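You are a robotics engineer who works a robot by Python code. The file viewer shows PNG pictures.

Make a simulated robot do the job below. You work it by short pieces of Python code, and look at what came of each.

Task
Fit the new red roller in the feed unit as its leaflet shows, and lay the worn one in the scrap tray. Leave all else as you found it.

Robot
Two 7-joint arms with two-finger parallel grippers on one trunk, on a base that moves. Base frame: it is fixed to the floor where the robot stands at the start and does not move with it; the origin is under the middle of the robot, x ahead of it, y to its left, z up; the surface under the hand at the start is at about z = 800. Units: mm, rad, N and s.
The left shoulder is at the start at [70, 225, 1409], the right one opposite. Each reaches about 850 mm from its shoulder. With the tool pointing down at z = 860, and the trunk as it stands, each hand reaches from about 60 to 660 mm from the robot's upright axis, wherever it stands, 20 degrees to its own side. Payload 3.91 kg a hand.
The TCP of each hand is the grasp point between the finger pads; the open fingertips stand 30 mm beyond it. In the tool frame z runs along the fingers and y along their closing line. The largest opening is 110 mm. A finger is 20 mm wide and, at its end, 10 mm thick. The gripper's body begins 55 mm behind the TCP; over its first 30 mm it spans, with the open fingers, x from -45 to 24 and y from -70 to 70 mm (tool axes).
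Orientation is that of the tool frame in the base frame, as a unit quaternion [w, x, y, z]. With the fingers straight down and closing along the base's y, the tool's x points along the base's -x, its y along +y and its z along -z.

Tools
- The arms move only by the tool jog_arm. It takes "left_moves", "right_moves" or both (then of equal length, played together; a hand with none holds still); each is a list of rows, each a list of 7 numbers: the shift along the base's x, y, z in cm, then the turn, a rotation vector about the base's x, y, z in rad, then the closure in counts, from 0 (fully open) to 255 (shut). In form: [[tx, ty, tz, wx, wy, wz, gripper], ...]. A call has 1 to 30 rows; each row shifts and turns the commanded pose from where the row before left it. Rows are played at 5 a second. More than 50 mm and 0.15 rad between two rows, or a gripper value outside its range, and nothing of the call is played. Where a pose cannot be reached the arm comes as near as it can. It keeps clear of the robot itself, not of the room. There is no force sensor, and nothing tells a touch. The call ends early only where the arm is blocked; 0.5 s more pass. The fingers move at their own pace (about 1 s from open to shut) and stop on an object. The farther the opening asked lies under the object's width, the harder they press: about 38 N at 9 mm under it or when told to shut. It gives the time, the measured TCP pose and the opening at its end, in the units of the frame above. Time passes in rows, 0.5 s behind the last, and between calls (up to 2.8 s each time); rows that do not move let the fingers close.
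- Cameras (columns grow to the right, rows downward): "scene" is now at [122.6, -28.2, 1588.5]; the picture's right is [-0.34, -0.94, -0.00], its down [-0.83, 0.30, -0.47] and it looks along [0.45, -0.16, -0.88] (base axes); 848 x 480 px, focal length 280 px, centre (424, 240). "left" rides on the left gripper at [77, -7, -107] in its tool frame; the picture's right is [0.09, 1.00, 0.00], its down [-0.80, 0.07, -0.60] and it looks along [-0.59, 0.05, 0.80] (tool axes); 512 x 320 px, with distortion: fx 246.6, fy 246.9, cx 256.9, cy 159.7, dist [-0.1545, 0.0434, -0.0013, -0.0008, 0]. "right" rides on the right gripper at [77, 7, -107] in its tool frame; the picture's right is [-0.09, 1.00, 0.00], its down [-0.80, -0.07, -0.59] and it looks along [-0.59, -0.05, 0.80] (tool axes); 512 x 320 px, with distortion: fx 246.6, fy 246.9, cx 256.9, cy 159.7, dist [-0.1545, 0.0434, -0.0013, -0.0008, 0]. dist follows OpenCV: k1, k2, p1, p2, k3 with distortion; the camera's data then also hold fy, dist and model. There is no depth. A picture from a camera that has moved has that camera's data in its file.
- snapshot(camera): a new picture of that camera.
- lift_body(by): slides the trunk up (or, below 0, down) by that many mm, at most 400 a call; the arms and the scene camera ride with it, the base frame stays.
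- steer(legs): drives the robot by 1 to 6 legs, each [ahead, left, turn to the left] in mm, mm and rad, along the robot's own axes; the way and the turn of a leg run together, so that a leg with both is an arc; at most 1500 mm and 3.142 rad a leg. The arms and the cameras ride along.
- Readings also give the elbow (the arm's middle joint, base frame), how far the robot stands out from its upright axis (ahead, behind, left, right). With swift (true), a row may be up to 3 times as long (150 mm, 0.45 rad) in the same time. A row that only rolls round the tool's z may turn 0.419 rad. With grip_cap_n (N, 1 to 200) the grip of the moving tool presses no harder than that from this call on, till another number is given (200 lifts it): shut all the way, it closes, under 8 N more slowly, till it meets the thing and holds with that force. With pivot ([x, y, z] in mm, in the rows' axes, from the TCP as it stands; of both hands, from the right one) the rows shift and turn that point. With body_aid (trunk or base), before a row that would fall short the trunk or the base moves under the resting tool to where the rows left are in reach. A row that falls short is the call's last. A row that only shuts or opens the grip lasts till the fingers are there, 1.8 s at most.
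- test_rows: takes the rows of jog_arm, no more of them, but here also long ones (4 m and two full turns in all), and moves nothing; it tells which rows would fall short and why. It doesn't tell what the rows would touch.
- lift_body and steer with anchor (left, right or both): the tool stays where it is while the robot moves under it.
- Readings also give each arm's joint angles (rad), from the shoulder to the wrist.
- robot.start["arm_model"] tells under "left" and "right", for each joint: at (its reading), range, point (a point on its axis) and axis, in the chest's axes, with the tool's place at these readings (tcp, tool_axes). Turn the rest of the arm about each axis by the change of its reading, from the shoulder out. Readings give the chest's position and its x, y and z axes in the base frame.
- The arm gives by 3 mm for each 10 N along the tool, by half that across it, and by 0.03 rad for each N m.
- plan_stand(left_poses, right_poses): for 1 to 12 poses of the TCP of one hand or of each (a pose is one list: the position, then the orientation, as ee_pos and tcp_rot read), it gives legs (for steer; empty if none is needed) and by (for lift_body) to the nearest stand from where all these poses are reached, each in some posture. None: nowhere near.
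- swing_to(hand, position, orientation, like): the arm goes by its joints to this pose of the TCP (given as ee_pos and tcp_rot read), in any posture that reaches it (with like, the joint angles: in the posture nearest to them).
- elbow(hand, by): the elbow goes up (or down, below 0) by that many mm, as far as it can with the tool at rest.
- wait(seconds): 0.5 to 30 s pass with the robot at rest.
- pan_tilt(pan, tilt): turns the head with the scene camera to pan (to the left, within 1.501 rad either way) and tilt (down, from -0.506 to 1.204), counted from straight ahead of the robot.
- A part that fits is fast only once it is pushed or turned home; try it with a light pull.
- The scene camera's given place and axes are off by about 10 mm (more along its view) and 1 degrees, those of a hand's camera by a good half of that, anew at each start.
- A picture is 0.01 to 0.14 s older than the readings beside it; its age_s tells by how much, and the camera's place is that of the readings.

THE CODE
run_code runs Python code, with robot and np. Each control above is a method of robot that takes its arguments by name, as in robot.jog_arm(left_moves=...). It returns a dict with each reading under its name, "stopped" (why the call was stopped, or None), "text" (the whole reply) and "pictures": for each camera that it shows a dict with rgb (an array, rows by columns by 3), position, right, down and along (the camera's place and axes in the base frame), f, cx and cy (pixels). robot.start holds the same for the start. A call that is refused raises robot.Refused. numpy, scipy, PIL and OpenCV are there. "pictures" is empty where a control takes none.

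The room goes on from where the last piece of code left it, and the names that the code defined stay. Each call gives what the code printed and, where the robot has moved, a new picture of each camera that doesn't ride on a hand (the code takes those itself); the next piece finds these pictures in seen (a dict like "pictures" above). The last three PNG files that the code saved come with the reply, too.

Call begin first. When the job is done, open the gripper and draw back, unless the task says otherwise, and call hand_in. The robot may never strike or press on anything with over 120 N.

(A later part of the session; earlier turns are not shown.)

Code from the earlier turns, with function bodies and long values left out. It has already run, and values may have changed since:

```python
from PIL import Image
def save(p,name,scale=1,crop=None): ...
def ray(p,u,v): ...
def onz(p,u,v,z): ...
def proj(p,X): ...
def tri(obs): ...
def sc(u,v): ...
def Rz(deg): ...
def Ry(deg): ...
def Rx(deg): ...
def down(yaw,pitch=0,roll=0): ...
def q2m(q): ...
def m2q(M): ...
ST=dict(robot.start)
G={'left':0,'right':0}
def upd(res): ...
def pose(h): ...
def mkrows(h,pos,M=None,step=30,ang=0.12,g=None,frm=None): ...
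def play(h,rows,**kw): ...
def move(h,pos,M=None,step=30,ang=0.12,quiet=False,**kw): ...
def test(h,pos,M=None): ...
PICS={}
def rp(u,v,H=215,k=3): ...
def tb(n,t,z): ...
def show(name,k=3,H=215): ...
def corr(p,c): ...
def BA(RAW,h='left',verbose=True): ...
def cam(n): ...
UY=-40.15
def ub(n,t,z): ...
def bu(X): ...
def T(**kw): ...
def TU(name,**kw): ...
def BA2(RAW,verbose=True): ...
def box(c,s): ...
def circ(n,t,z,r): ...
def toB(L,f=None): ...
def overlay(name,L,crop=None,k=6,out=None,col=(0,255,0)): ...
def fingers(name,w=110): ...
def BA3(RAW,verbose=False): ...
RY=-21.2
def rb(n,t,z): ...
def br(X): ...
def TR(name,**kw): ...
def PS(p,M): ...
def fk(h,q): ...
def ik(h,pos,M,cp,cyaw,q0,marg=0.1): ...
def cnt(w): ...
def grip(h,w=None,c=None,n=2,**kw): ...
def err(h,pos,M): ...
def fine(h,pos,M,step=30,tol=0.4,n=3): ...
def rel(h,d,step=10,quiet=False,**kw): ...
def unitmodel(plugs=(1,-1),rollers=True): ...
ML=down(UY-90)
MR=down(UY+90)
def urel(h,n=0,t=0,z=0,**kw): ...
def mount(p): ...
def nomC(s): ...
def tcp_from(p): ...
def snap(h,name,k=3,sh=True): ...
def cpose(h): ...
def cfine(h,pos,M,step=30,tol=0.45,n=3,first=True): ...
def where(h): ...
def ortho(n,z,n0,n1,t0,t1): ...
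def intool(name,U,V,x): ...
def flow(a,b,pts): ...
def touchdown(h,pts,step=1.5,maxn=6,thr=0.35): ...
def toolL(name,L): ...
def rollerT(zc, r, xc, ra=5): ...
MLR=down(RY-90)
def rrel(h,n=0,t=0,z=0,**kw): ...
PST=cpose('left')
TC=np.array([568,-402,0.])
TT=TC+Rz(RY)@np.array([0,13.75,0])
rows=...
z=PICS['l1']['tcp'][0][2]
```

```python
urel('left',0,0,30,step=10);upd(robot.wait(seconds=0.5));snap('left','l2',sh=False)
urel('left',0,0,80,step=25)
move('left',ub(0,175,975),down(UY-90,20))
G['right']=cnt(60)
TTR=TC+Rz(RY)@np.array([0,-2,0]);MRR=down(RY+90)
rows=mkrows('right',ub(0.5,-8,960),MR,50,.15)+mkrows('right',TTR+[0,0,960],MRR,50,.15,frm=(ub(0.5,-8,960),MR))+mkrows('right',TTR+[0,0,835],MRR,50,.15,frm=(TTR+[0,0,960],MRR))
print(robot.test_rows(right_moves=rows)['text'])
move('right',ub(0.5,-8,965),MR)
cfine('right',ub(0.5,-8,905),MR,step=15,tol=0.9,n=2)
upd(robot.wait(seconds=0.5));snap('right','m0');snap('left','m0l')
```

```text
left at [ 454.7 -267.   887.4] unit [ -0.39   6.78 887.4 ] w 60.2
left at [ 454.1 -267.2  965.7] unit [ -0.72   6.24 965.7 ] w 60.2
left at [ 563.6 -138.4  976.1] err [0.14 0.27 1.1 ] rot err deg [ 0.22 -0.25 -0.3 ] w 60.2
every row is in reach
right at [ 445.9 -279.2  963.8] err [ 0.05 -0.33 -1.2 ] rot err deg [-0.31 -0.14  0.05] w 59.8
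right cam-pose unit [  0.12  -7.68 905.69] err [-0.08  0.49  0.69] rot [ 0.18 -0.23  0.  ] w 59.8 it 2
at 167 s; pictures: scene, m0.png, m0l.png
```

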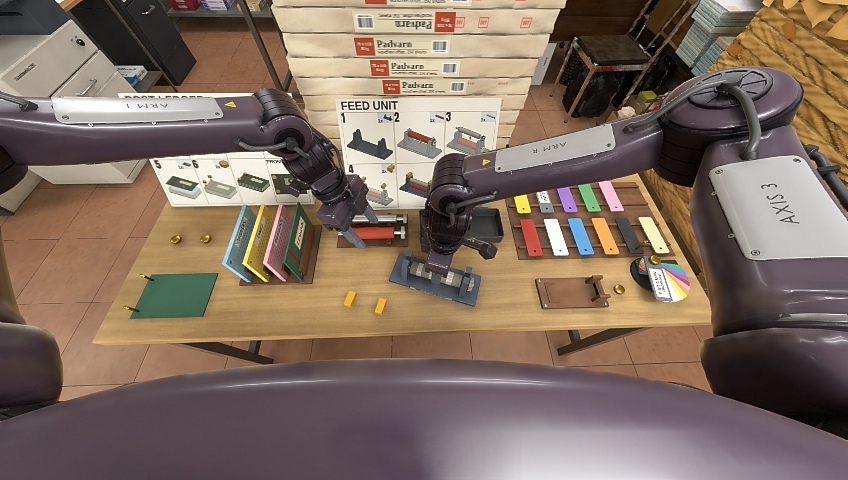

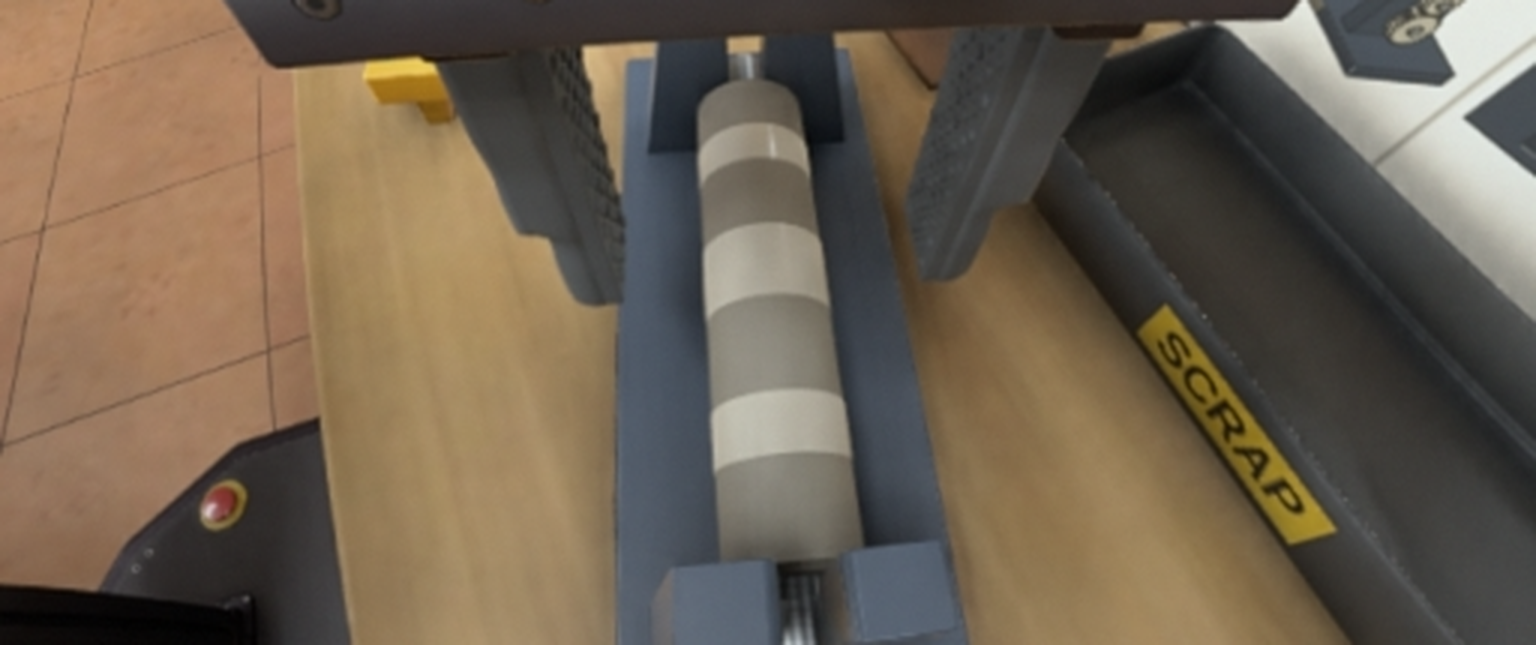

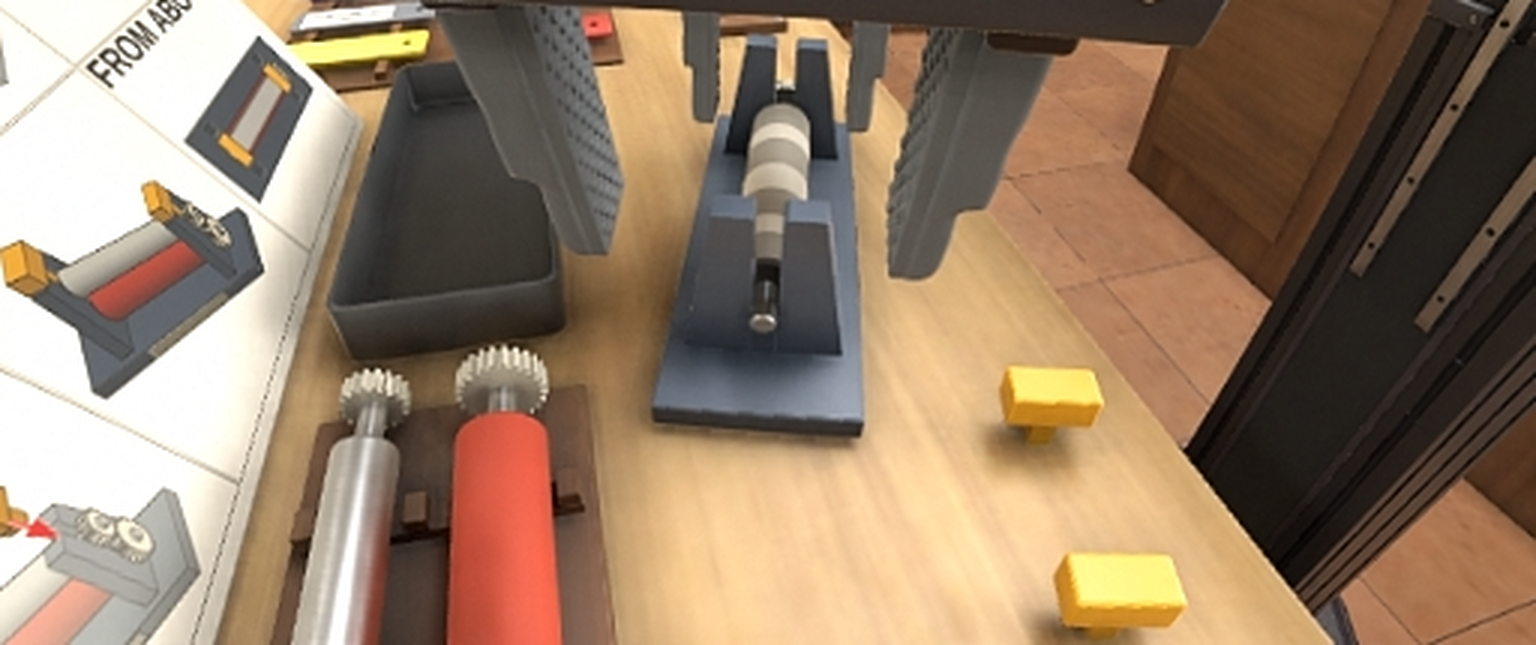

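```python
urel('right',0.3,0,-48,step=10);upd(robot.wait(seconds=0.5));where('right');snap('right','m1',sh=False)
z=PICS['m1']['tcp'][0][2]
overlay('m1',toolL('m1',rollerT(z-838,16,-8)),(500,0,1040,645),out='o1.png')
snap('left','m1l')
```

```text
right at [ 445.4 -277.7  857.7] unit [ -0.6   -7.39 857.7 ] w 59.8
right cam-pose [ 445.47 -278.87  857.79] unit [  0.21  -8.24 857.79] tilt(unit axes) [0.15 0.02 0.13] w 59.8
at 169 s; pictures: scene, o1.png, m1l.png
```

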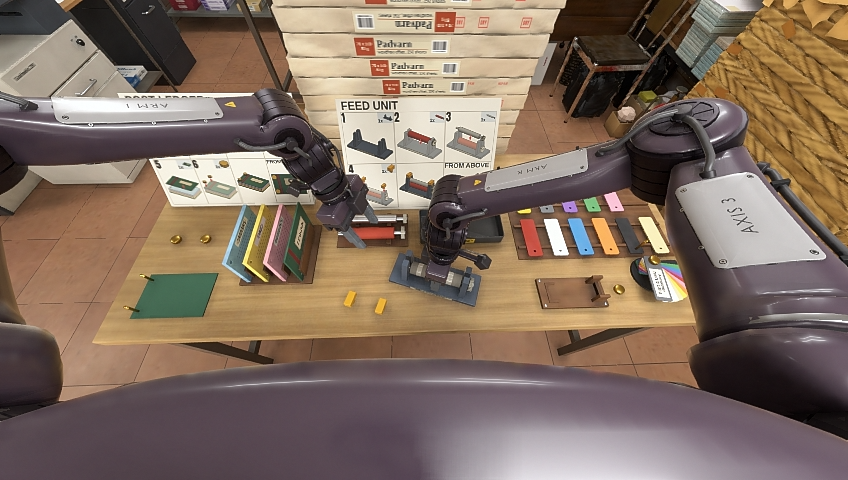

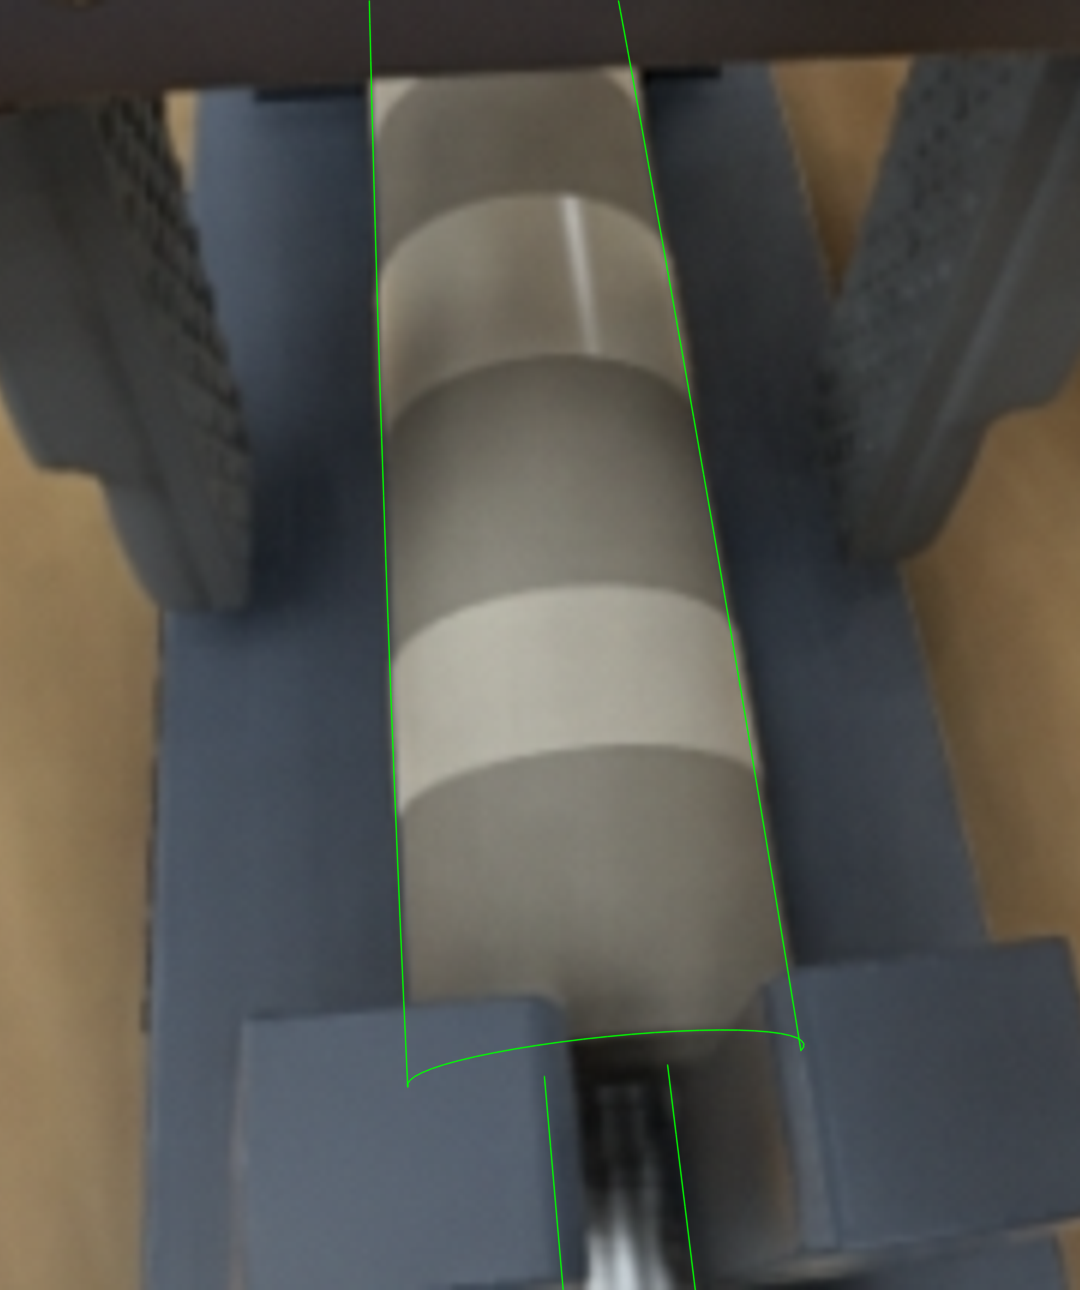

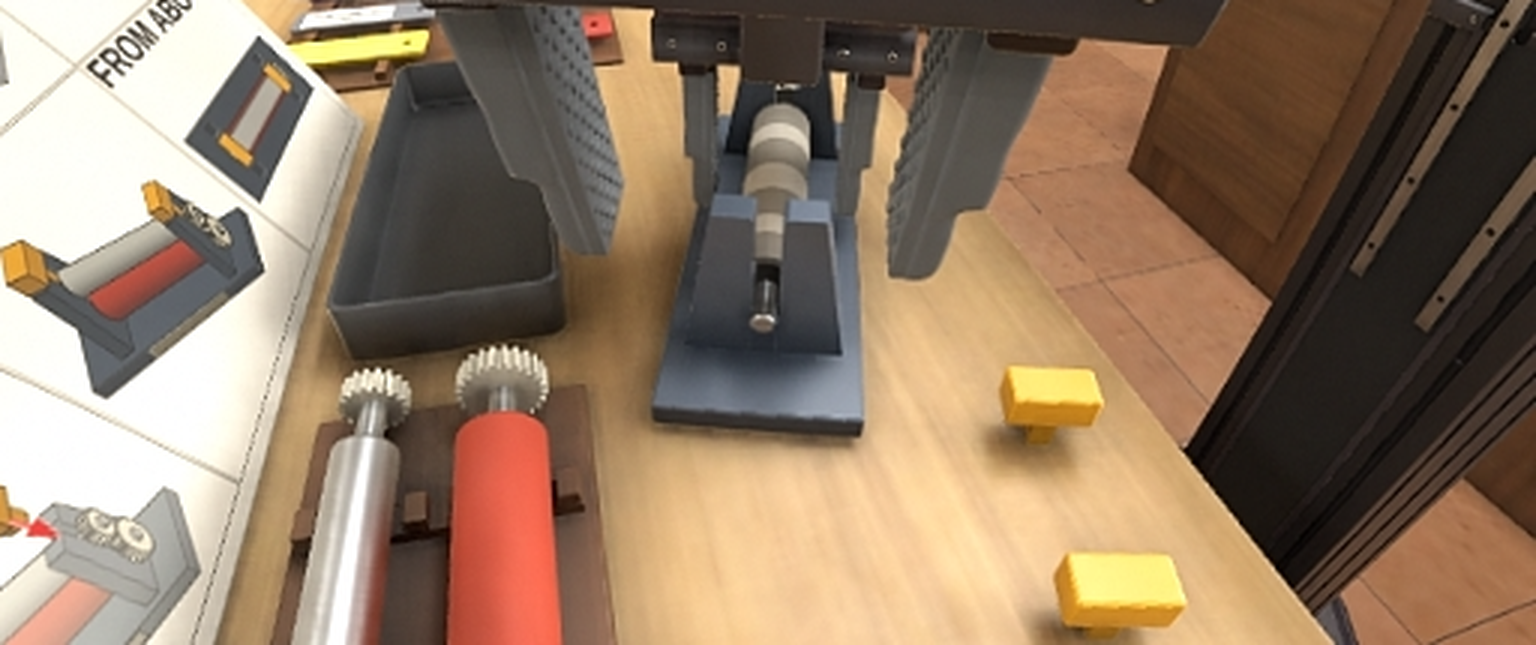

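```python
grip('right',c=255,n=6);where('right')
urel('right',0,0,20,step=2.5);upd(robot.wait(seconds=0.5));where('right');snap('left','m2l');snap('right','m2')
print(flow('m1l','m2l',[(655,415),(860,425),(1010,400),(400,45)]).ravel())
```

```text
right width 30.8 at [ 445.8 -277.5  857.5]
right cam-pose [ 444.94 -277.88  857.03] unit [ -0.84  -7.83 857.03] tilt(unit axes) [0.18 0.14 0.12] w 30.8
right at [ 445.9 -278.4  876.7] unit [  0.24  -7.6  876.7 ] w 30.8
right cam-pose [ 445.49 -279.54  877.27] unit [  0.66  -8.74 877.27] tilt(unit axes) [0.06 0.07 0.03] w 30.8
[-0.42  0.01 -0.02  0.08  0.14  0.09 -0.23  0.1 ]
at 173 s; pictures: scene, m2l.png, m2.png
```

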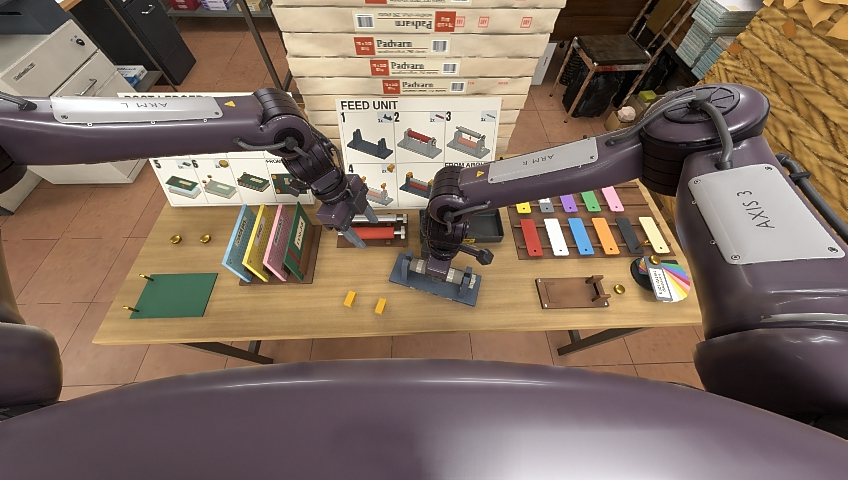

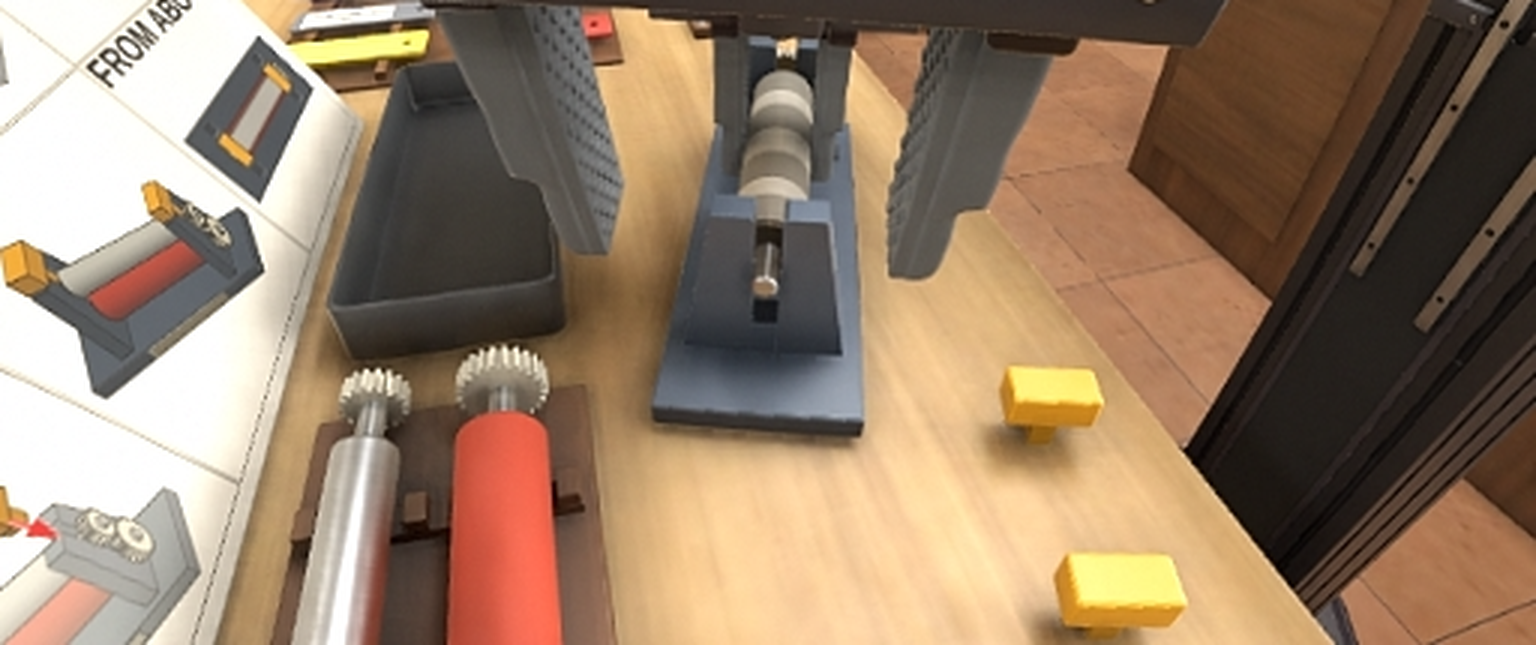

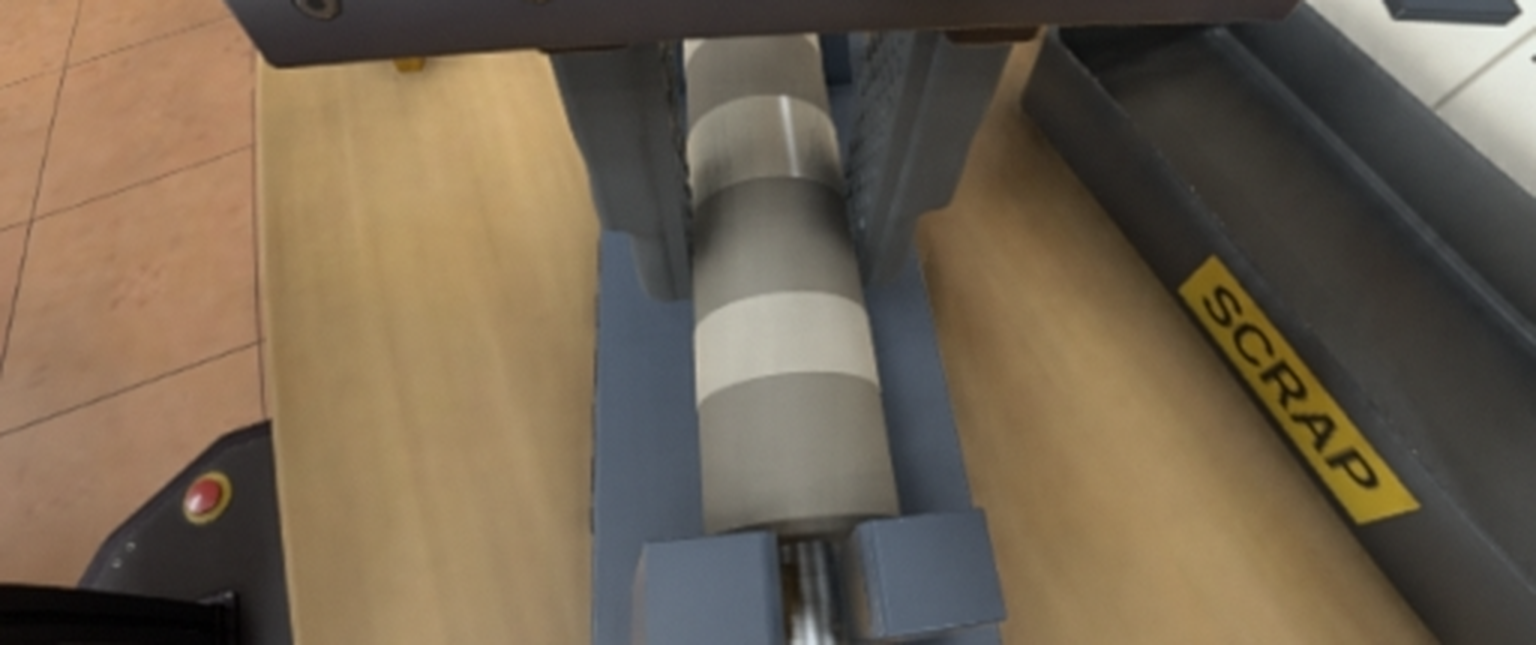

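```python
urel('right',0,0,40,step=4);urel('right',0,0,40,step=15)
upd(robot.wait(seconds=0.5));snap('left','m3l',sh=False)
print(flow('m1l','m3l',[(655,415),(860,425),(1010,400),(400,45)]).ravel())
move('right',TTR+[0,0,950],MRR,step=25)
cfine('right',TTR+[0,0,885],MRR,step=20,tol=1.5,n=2)
upd(robot.wait(seconds=0.5));snap('right','m4');snap('left','m4l')
```

```text
right at [ 444.5 -278.8  917.1] unit [ -0.58  -8.81 917.1 ] w 30.8
right at [ 445.4 -278.6  958.3] unit [ -0.02  -8.08 958.3 ] w 30.8
[ 0.57  0.5  -0.28  0.21 -0.07  0.26 -0.41  0.08]
right at [ 565.6 -403.4  950. ] err [-1.68  0.46  0.  ] rot err deg [ 0.23 -0.54 -0.15] w 30.8
right cam-pose unit [173.89 -26.92 885.08] err [-1.1  -1.27  0.08] rot [ 0.42  0.21 -0.23] w 30.8 it 2
at 182 s; pictures: scene, m4.png, m4l.png
```

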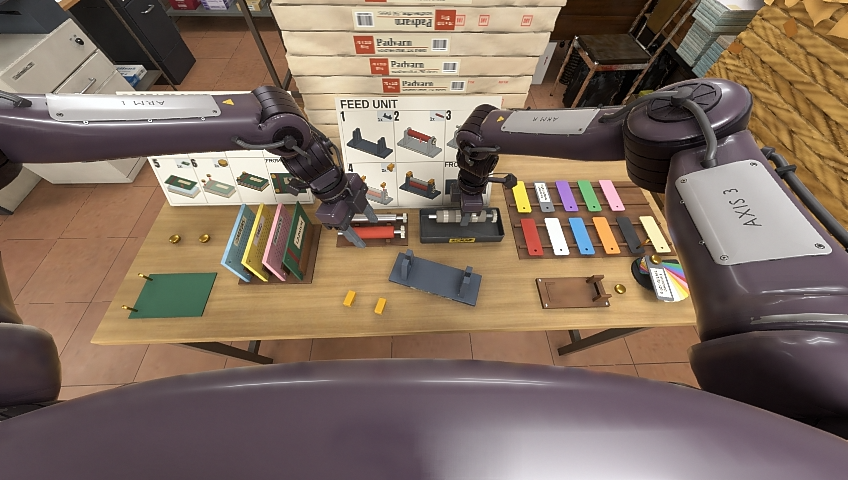

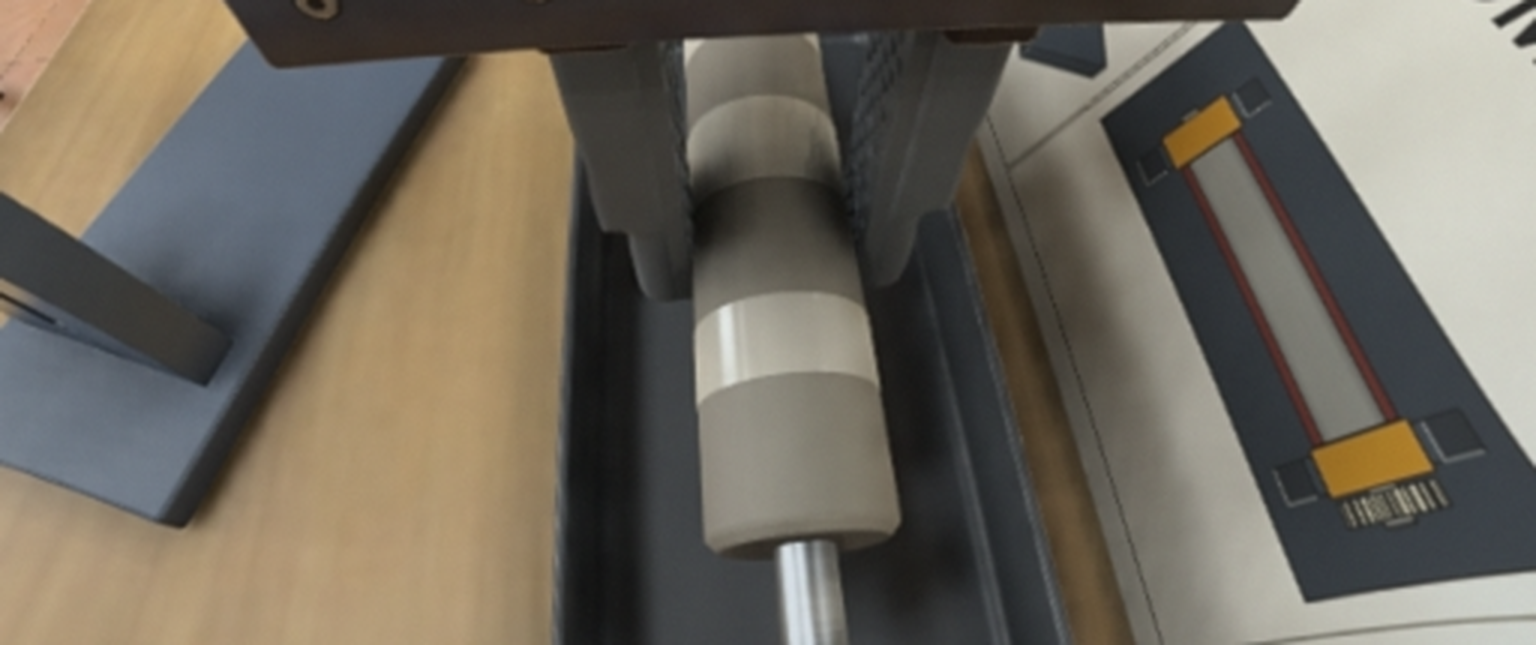

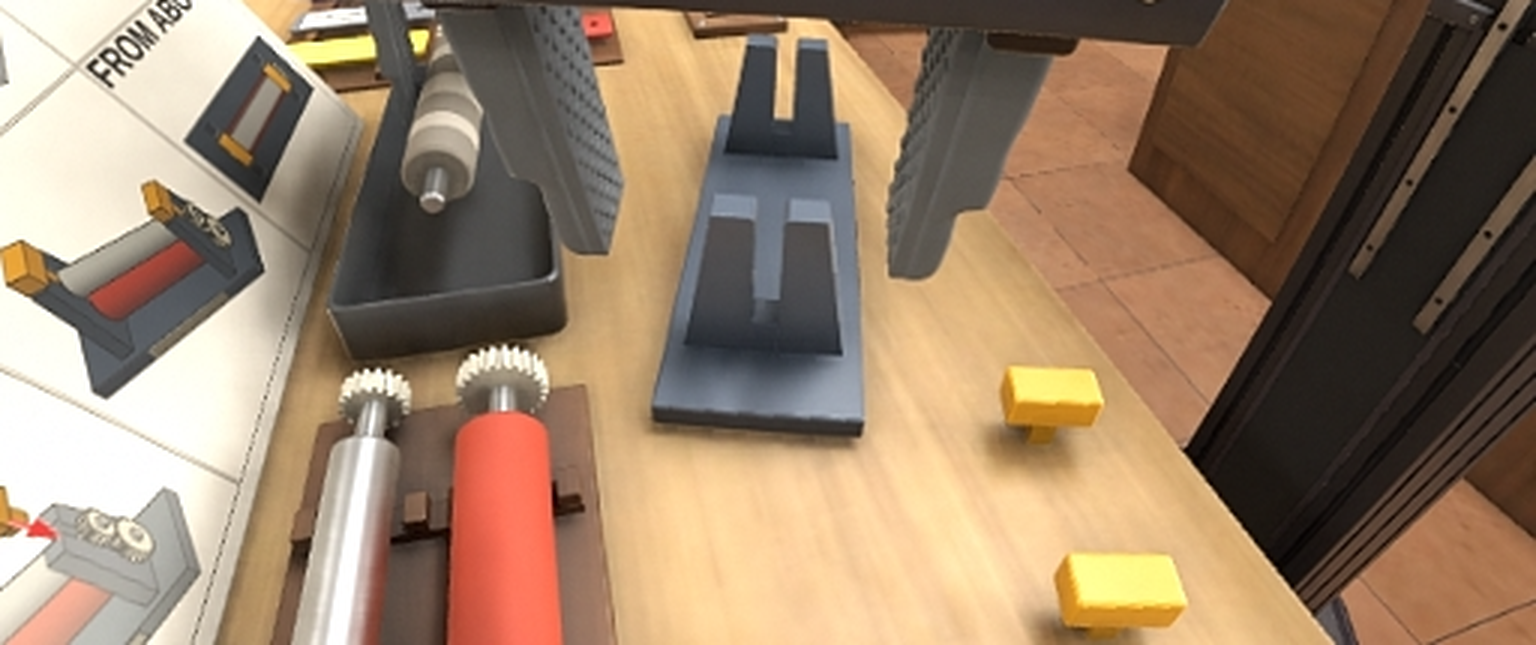

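```python
rel('right',[0,0,-38],step=8);upd(robot.wait(seconds=0.5));snap('right','m5');snap('left','m5l')
```

```text
right at [ 565.1 -406.6  847.4] unit [174.01 -28.74 847.4 ] w 30.8
at 184 s; pictures: scene, m5.png, m5l.png
```

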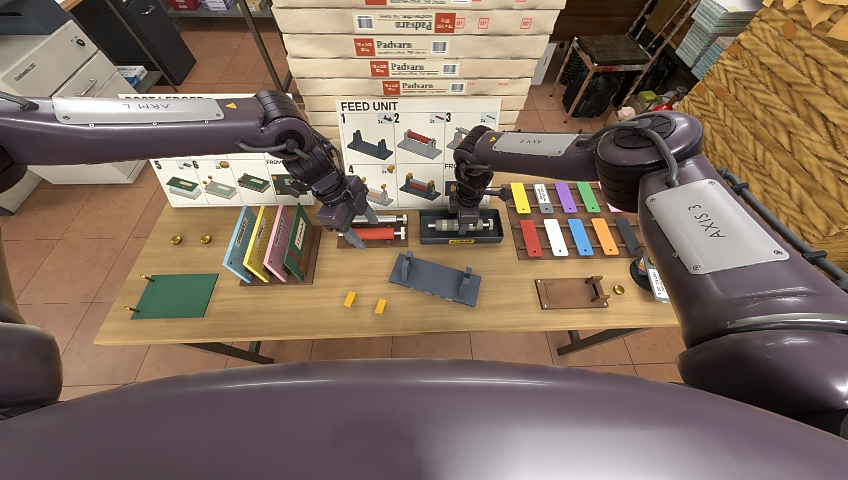

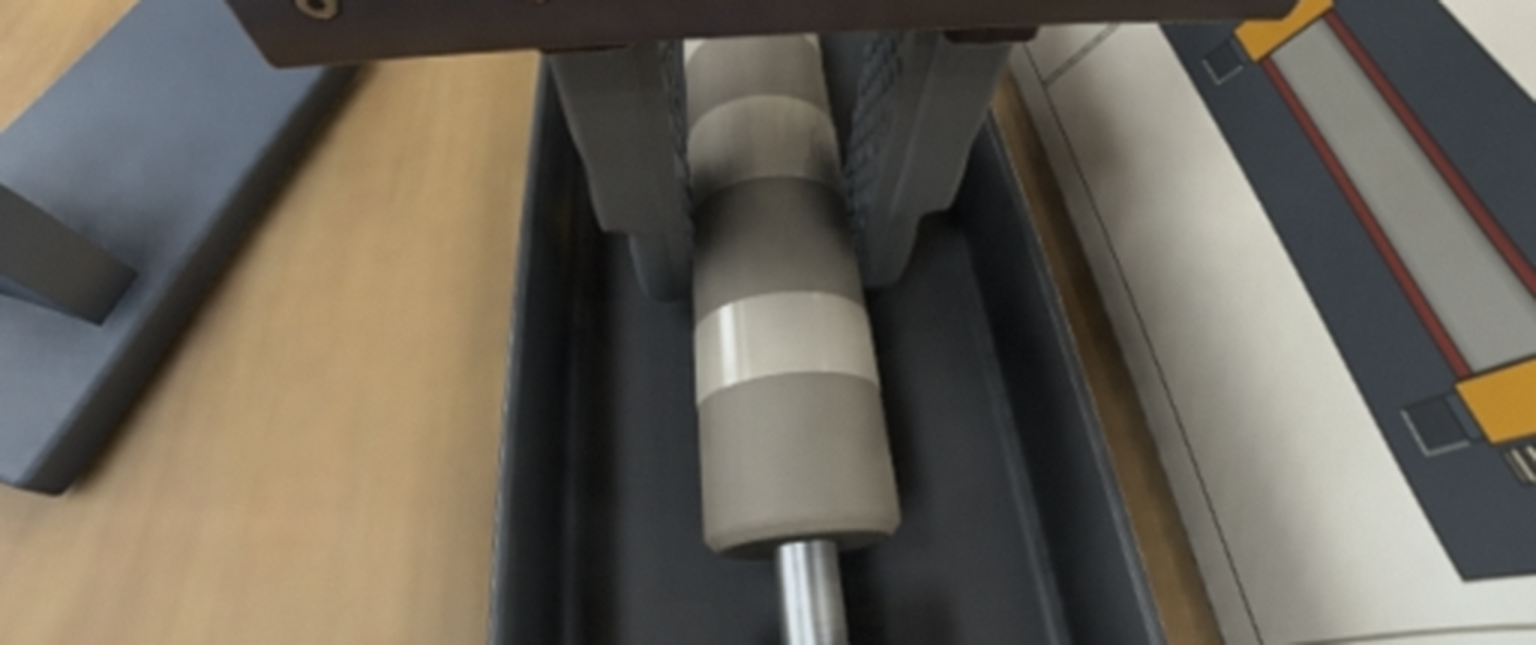

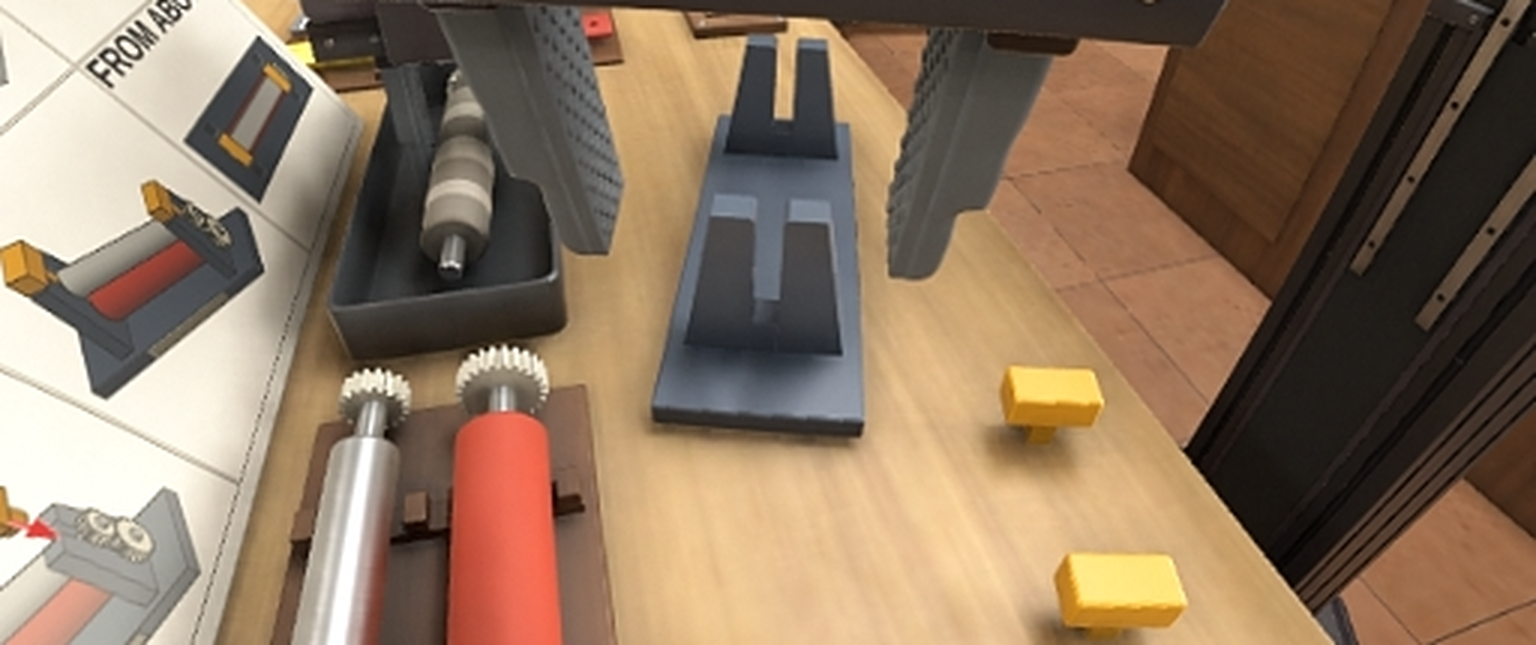

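```python
print(touchdown('right',[(1225,65),(1255,50),(1420,440),(100,315),(1460,385)],step=1.5,maxn=8,thr=0.55))
```

```text
845.5 844.9 [ 6.74 -3.48  7.04 -3.49 12.15  0.94 -4.61 -0.45 13.33 -0.29] 9.12
843.6 844.8 [ 1.41 -6.75  1.61 -5.8   3.37 -7.23 -3.48 -5.57  4.35 -6.95] 7.13
842.3 842.7 [ 3.49 -3.66  4.05 -3.49  6.89 -1.71 -5.17 -1.85  8.6  -1.32] 6.34
840.2 840.7 [  3.05  -3.42   3.93  -3.68   0.98 -11.1   -5.64  -1.54   8.37  -0.99] 7.08
839.9 841.1 [ 1.9  -3.52  2.18 -3.41  0.77 -8.16 -0.48 -2.22  3.68 -3.62] 4.74
840.0 841.1 [ 0.14 -0.57  0.14 -0.54 -0.02 -1.01  0.67  0.35  0.62 -0.04] 0.71
True
at 190 s; pictures: scene
```

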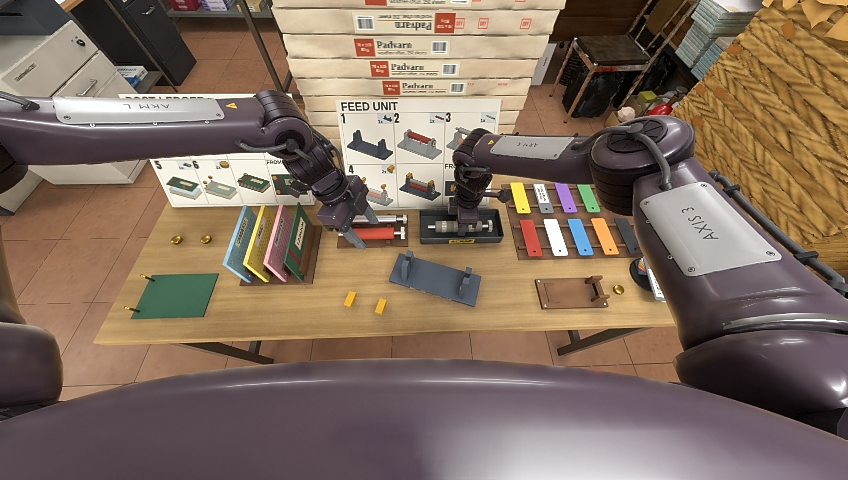

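```python
rel('right',[0,0,1.5]);grip('right',w=36,n=4);grip('right',w=43,n=3)
rel('right',[0,0,40],step=10);rel('right',[0,0,80],step=25);upd(robot.wait(seconds=0.5));snap('right','m6')
move('right',ub(0,-175,975),down(UY+90,10))
G['right']=0
cfine('right',ub(0,-175,960),down(UY+90,25),tol=1.5,n=1)
G['left']=cnt(46)
move('left',rb(-26.3,13.8,960),MLR)
MLN=down(-21.5-90)
cfine('left',rb(-26.3,13.8,895),MLN,step=20,tol=0.9,n=2)
upd(robot.wait(seconds=0.5));snap('left','n0',sh=False)
z=PICS['n0']['tcp'][0][2]
overlay('n0',toolL('n0',rollerT(z-829.6,16,-8)),(440,0,1060,645),out='o1.png');snap('right','n0r')
```

```text
right at [ 565.6 -404.8  841.1] unit [173.23 -27.04 841.1 ] w 30.8
right width 35.7 at [ 566.6 -404.7  840.7]
right width 42.6 at [ 567.  -405.1  840.8]
right at [ 564.5 -405.1  880. ] unit [172.58 -27.98 880.  ] w 42.6
right at [ 565.2 -406.2  959.3] unit [173.83 -28.37 959.3 ] w 42.6
right at [ 337.8 -405.1  977.9] err [0.01 1.1  2.9 ] rot err deg [ 0.07 -0.09  0.04] w 42.6
right cam-pose unit [   1.04 -175.37  960.73] err [ 0.55 -0.95  0.73] rot [-0.21 -0.05  0.12] w 110.0 it 1
left at [ 637.7 -147.9  960.4] err [ 0.05 -0.18  0.4 ] rot err deg [ 0.29 -0.22 -0.15] w 46.0
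left cam-pose unit [ 60.86 215.13 893.96] err [-1.79  0.49 -1.04] rot [-0.13 -0.02 -0.37] w 46.0 it 2
at 204 s; pictures: scene, m6.png, o1.png, n0r.png
```

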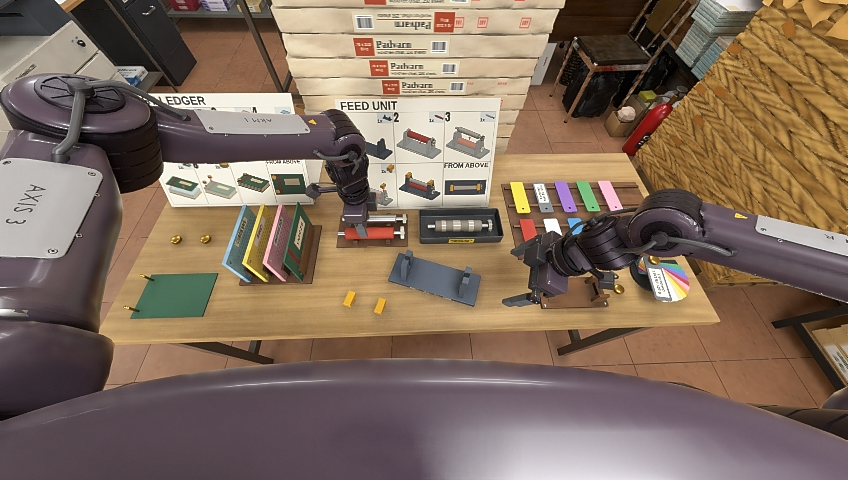

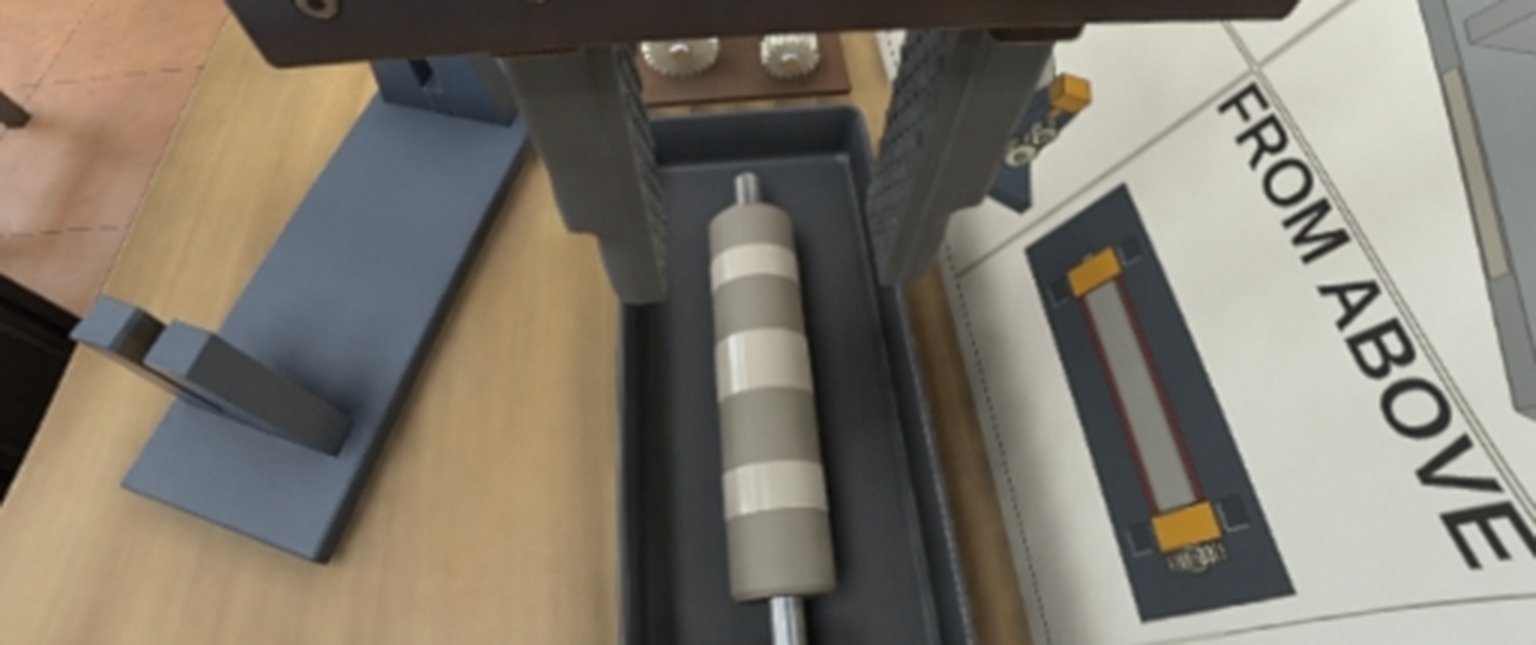

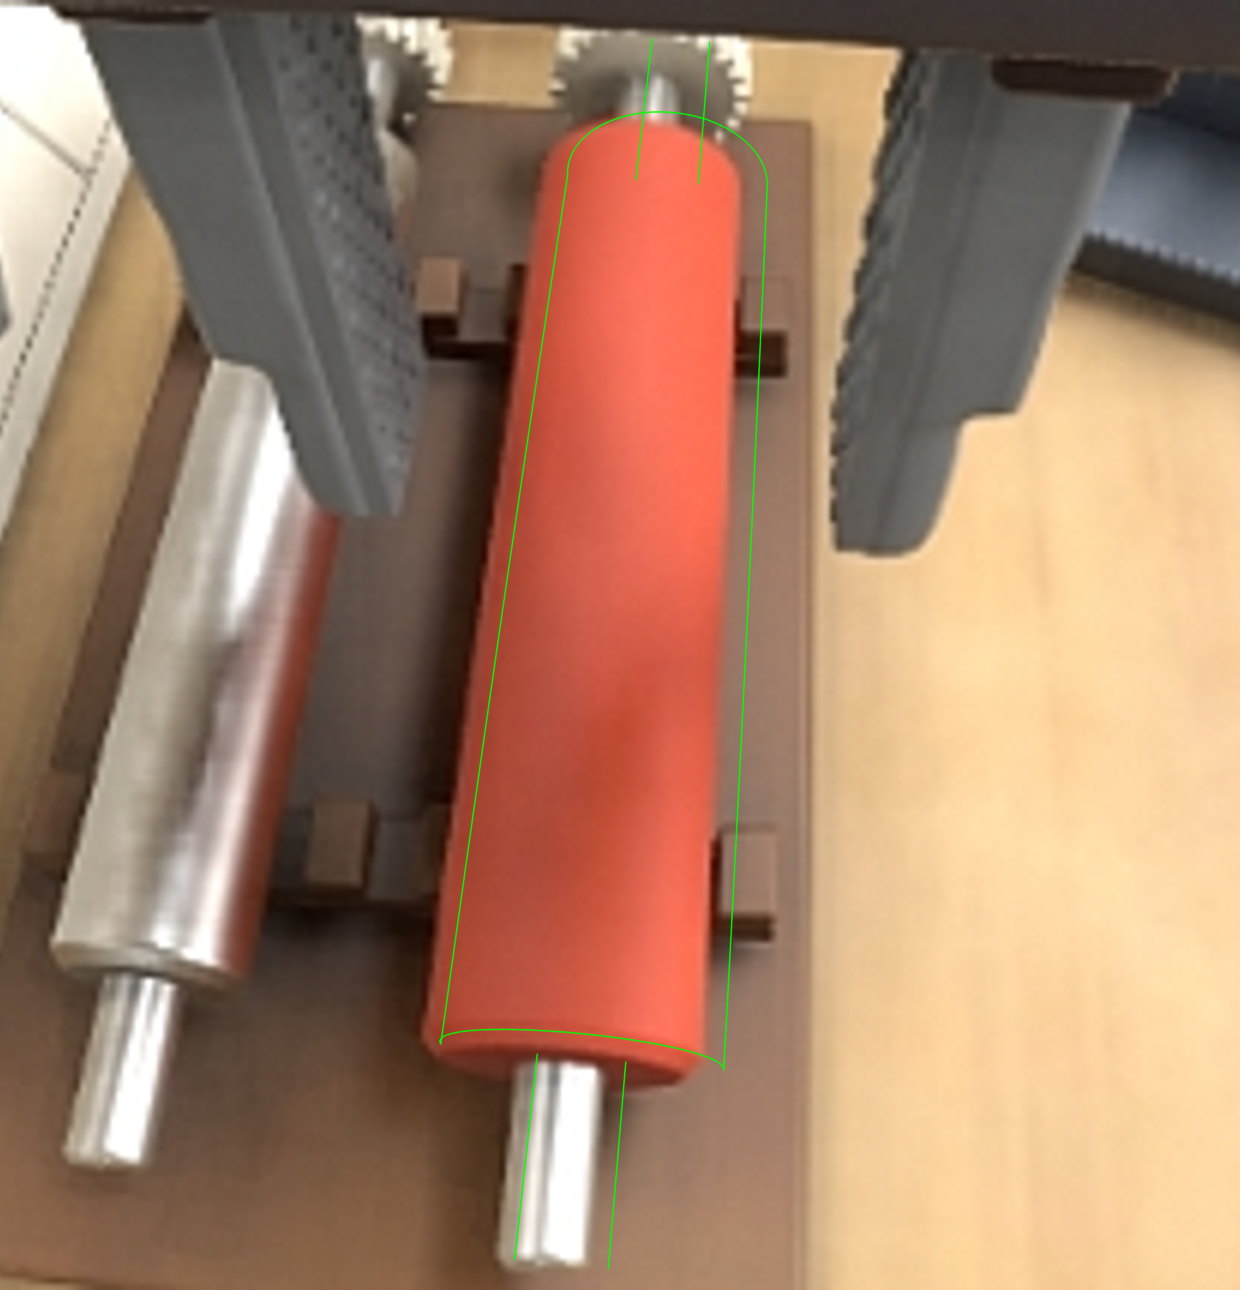

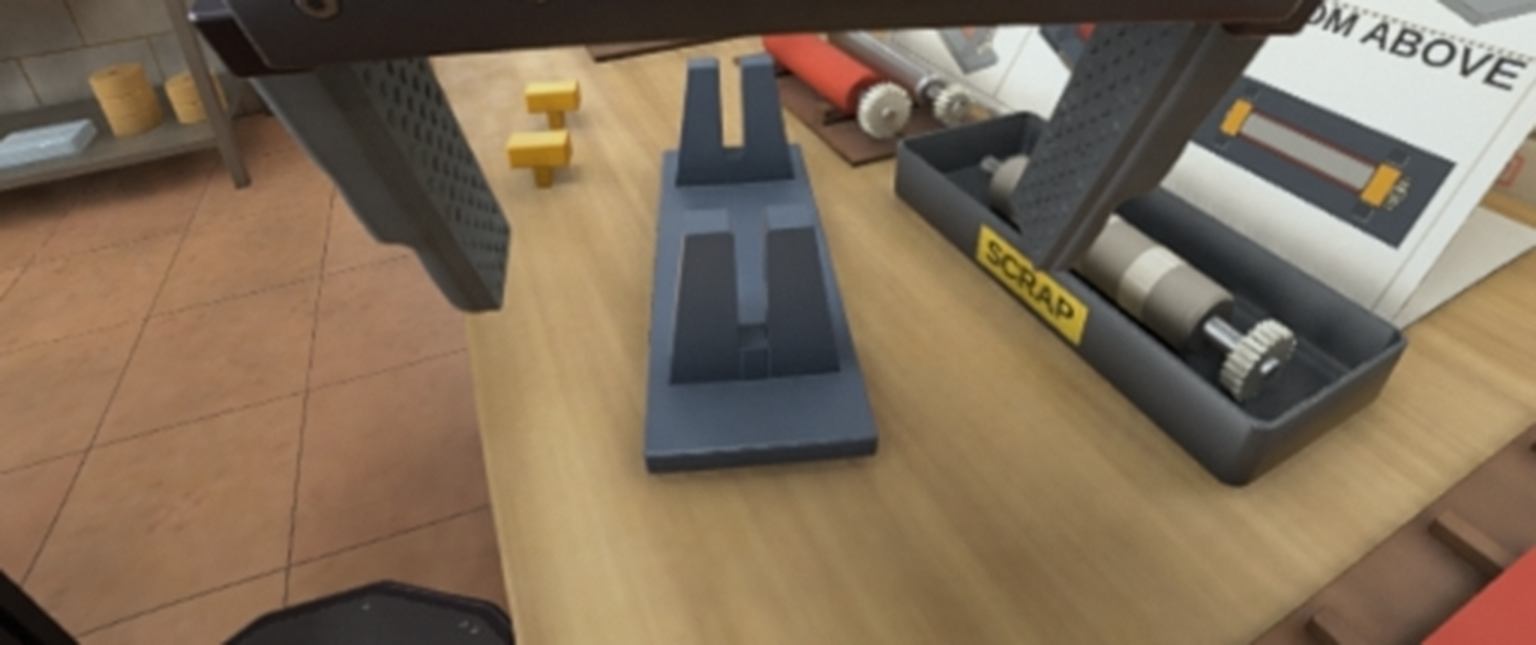

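```python
def turn(h,deg_xyz,frame=0):
    w=Rz(frame)@np.radians(np.array(deg_xyz,float))
    play(h,[[0,0,0]+list(map(float,w))+[G[h]]])
turn('left',[0,0,0.8]);rrel('left',2.9,0,0)
rrel('left',0,0,-44.5,step=10);upd(robot.wait(seconds=0.5));snap('left','n1',sh=False)
print(br(PICS['n1']['tcp'][0]),br(pose('left')[0]))
z=PICS['n1']['tcp'][0][2]
im=np.hstack([overlay('n1',toolL('n1',rollerT(20,16,-8)),(540,0,960,645)),overlay('l1',toolL('l1',rollerT(20,16,-8)),(540,0,960,645))]);Image.fromarray(im).save('o1.png')
```

```text
left at [ 639.7 -147.7  893.9] unit [ 64.09 217.26 893.9 ] w 46.0
left at [ 637.2 -147.5  849.8] unit [ 62.05 215.8  849.8 ] w 46.0
[-23.55  13.75 850.74] [-26.3   13.94 850.2 ]
at 208 s; pictures: scene, o1.png
```

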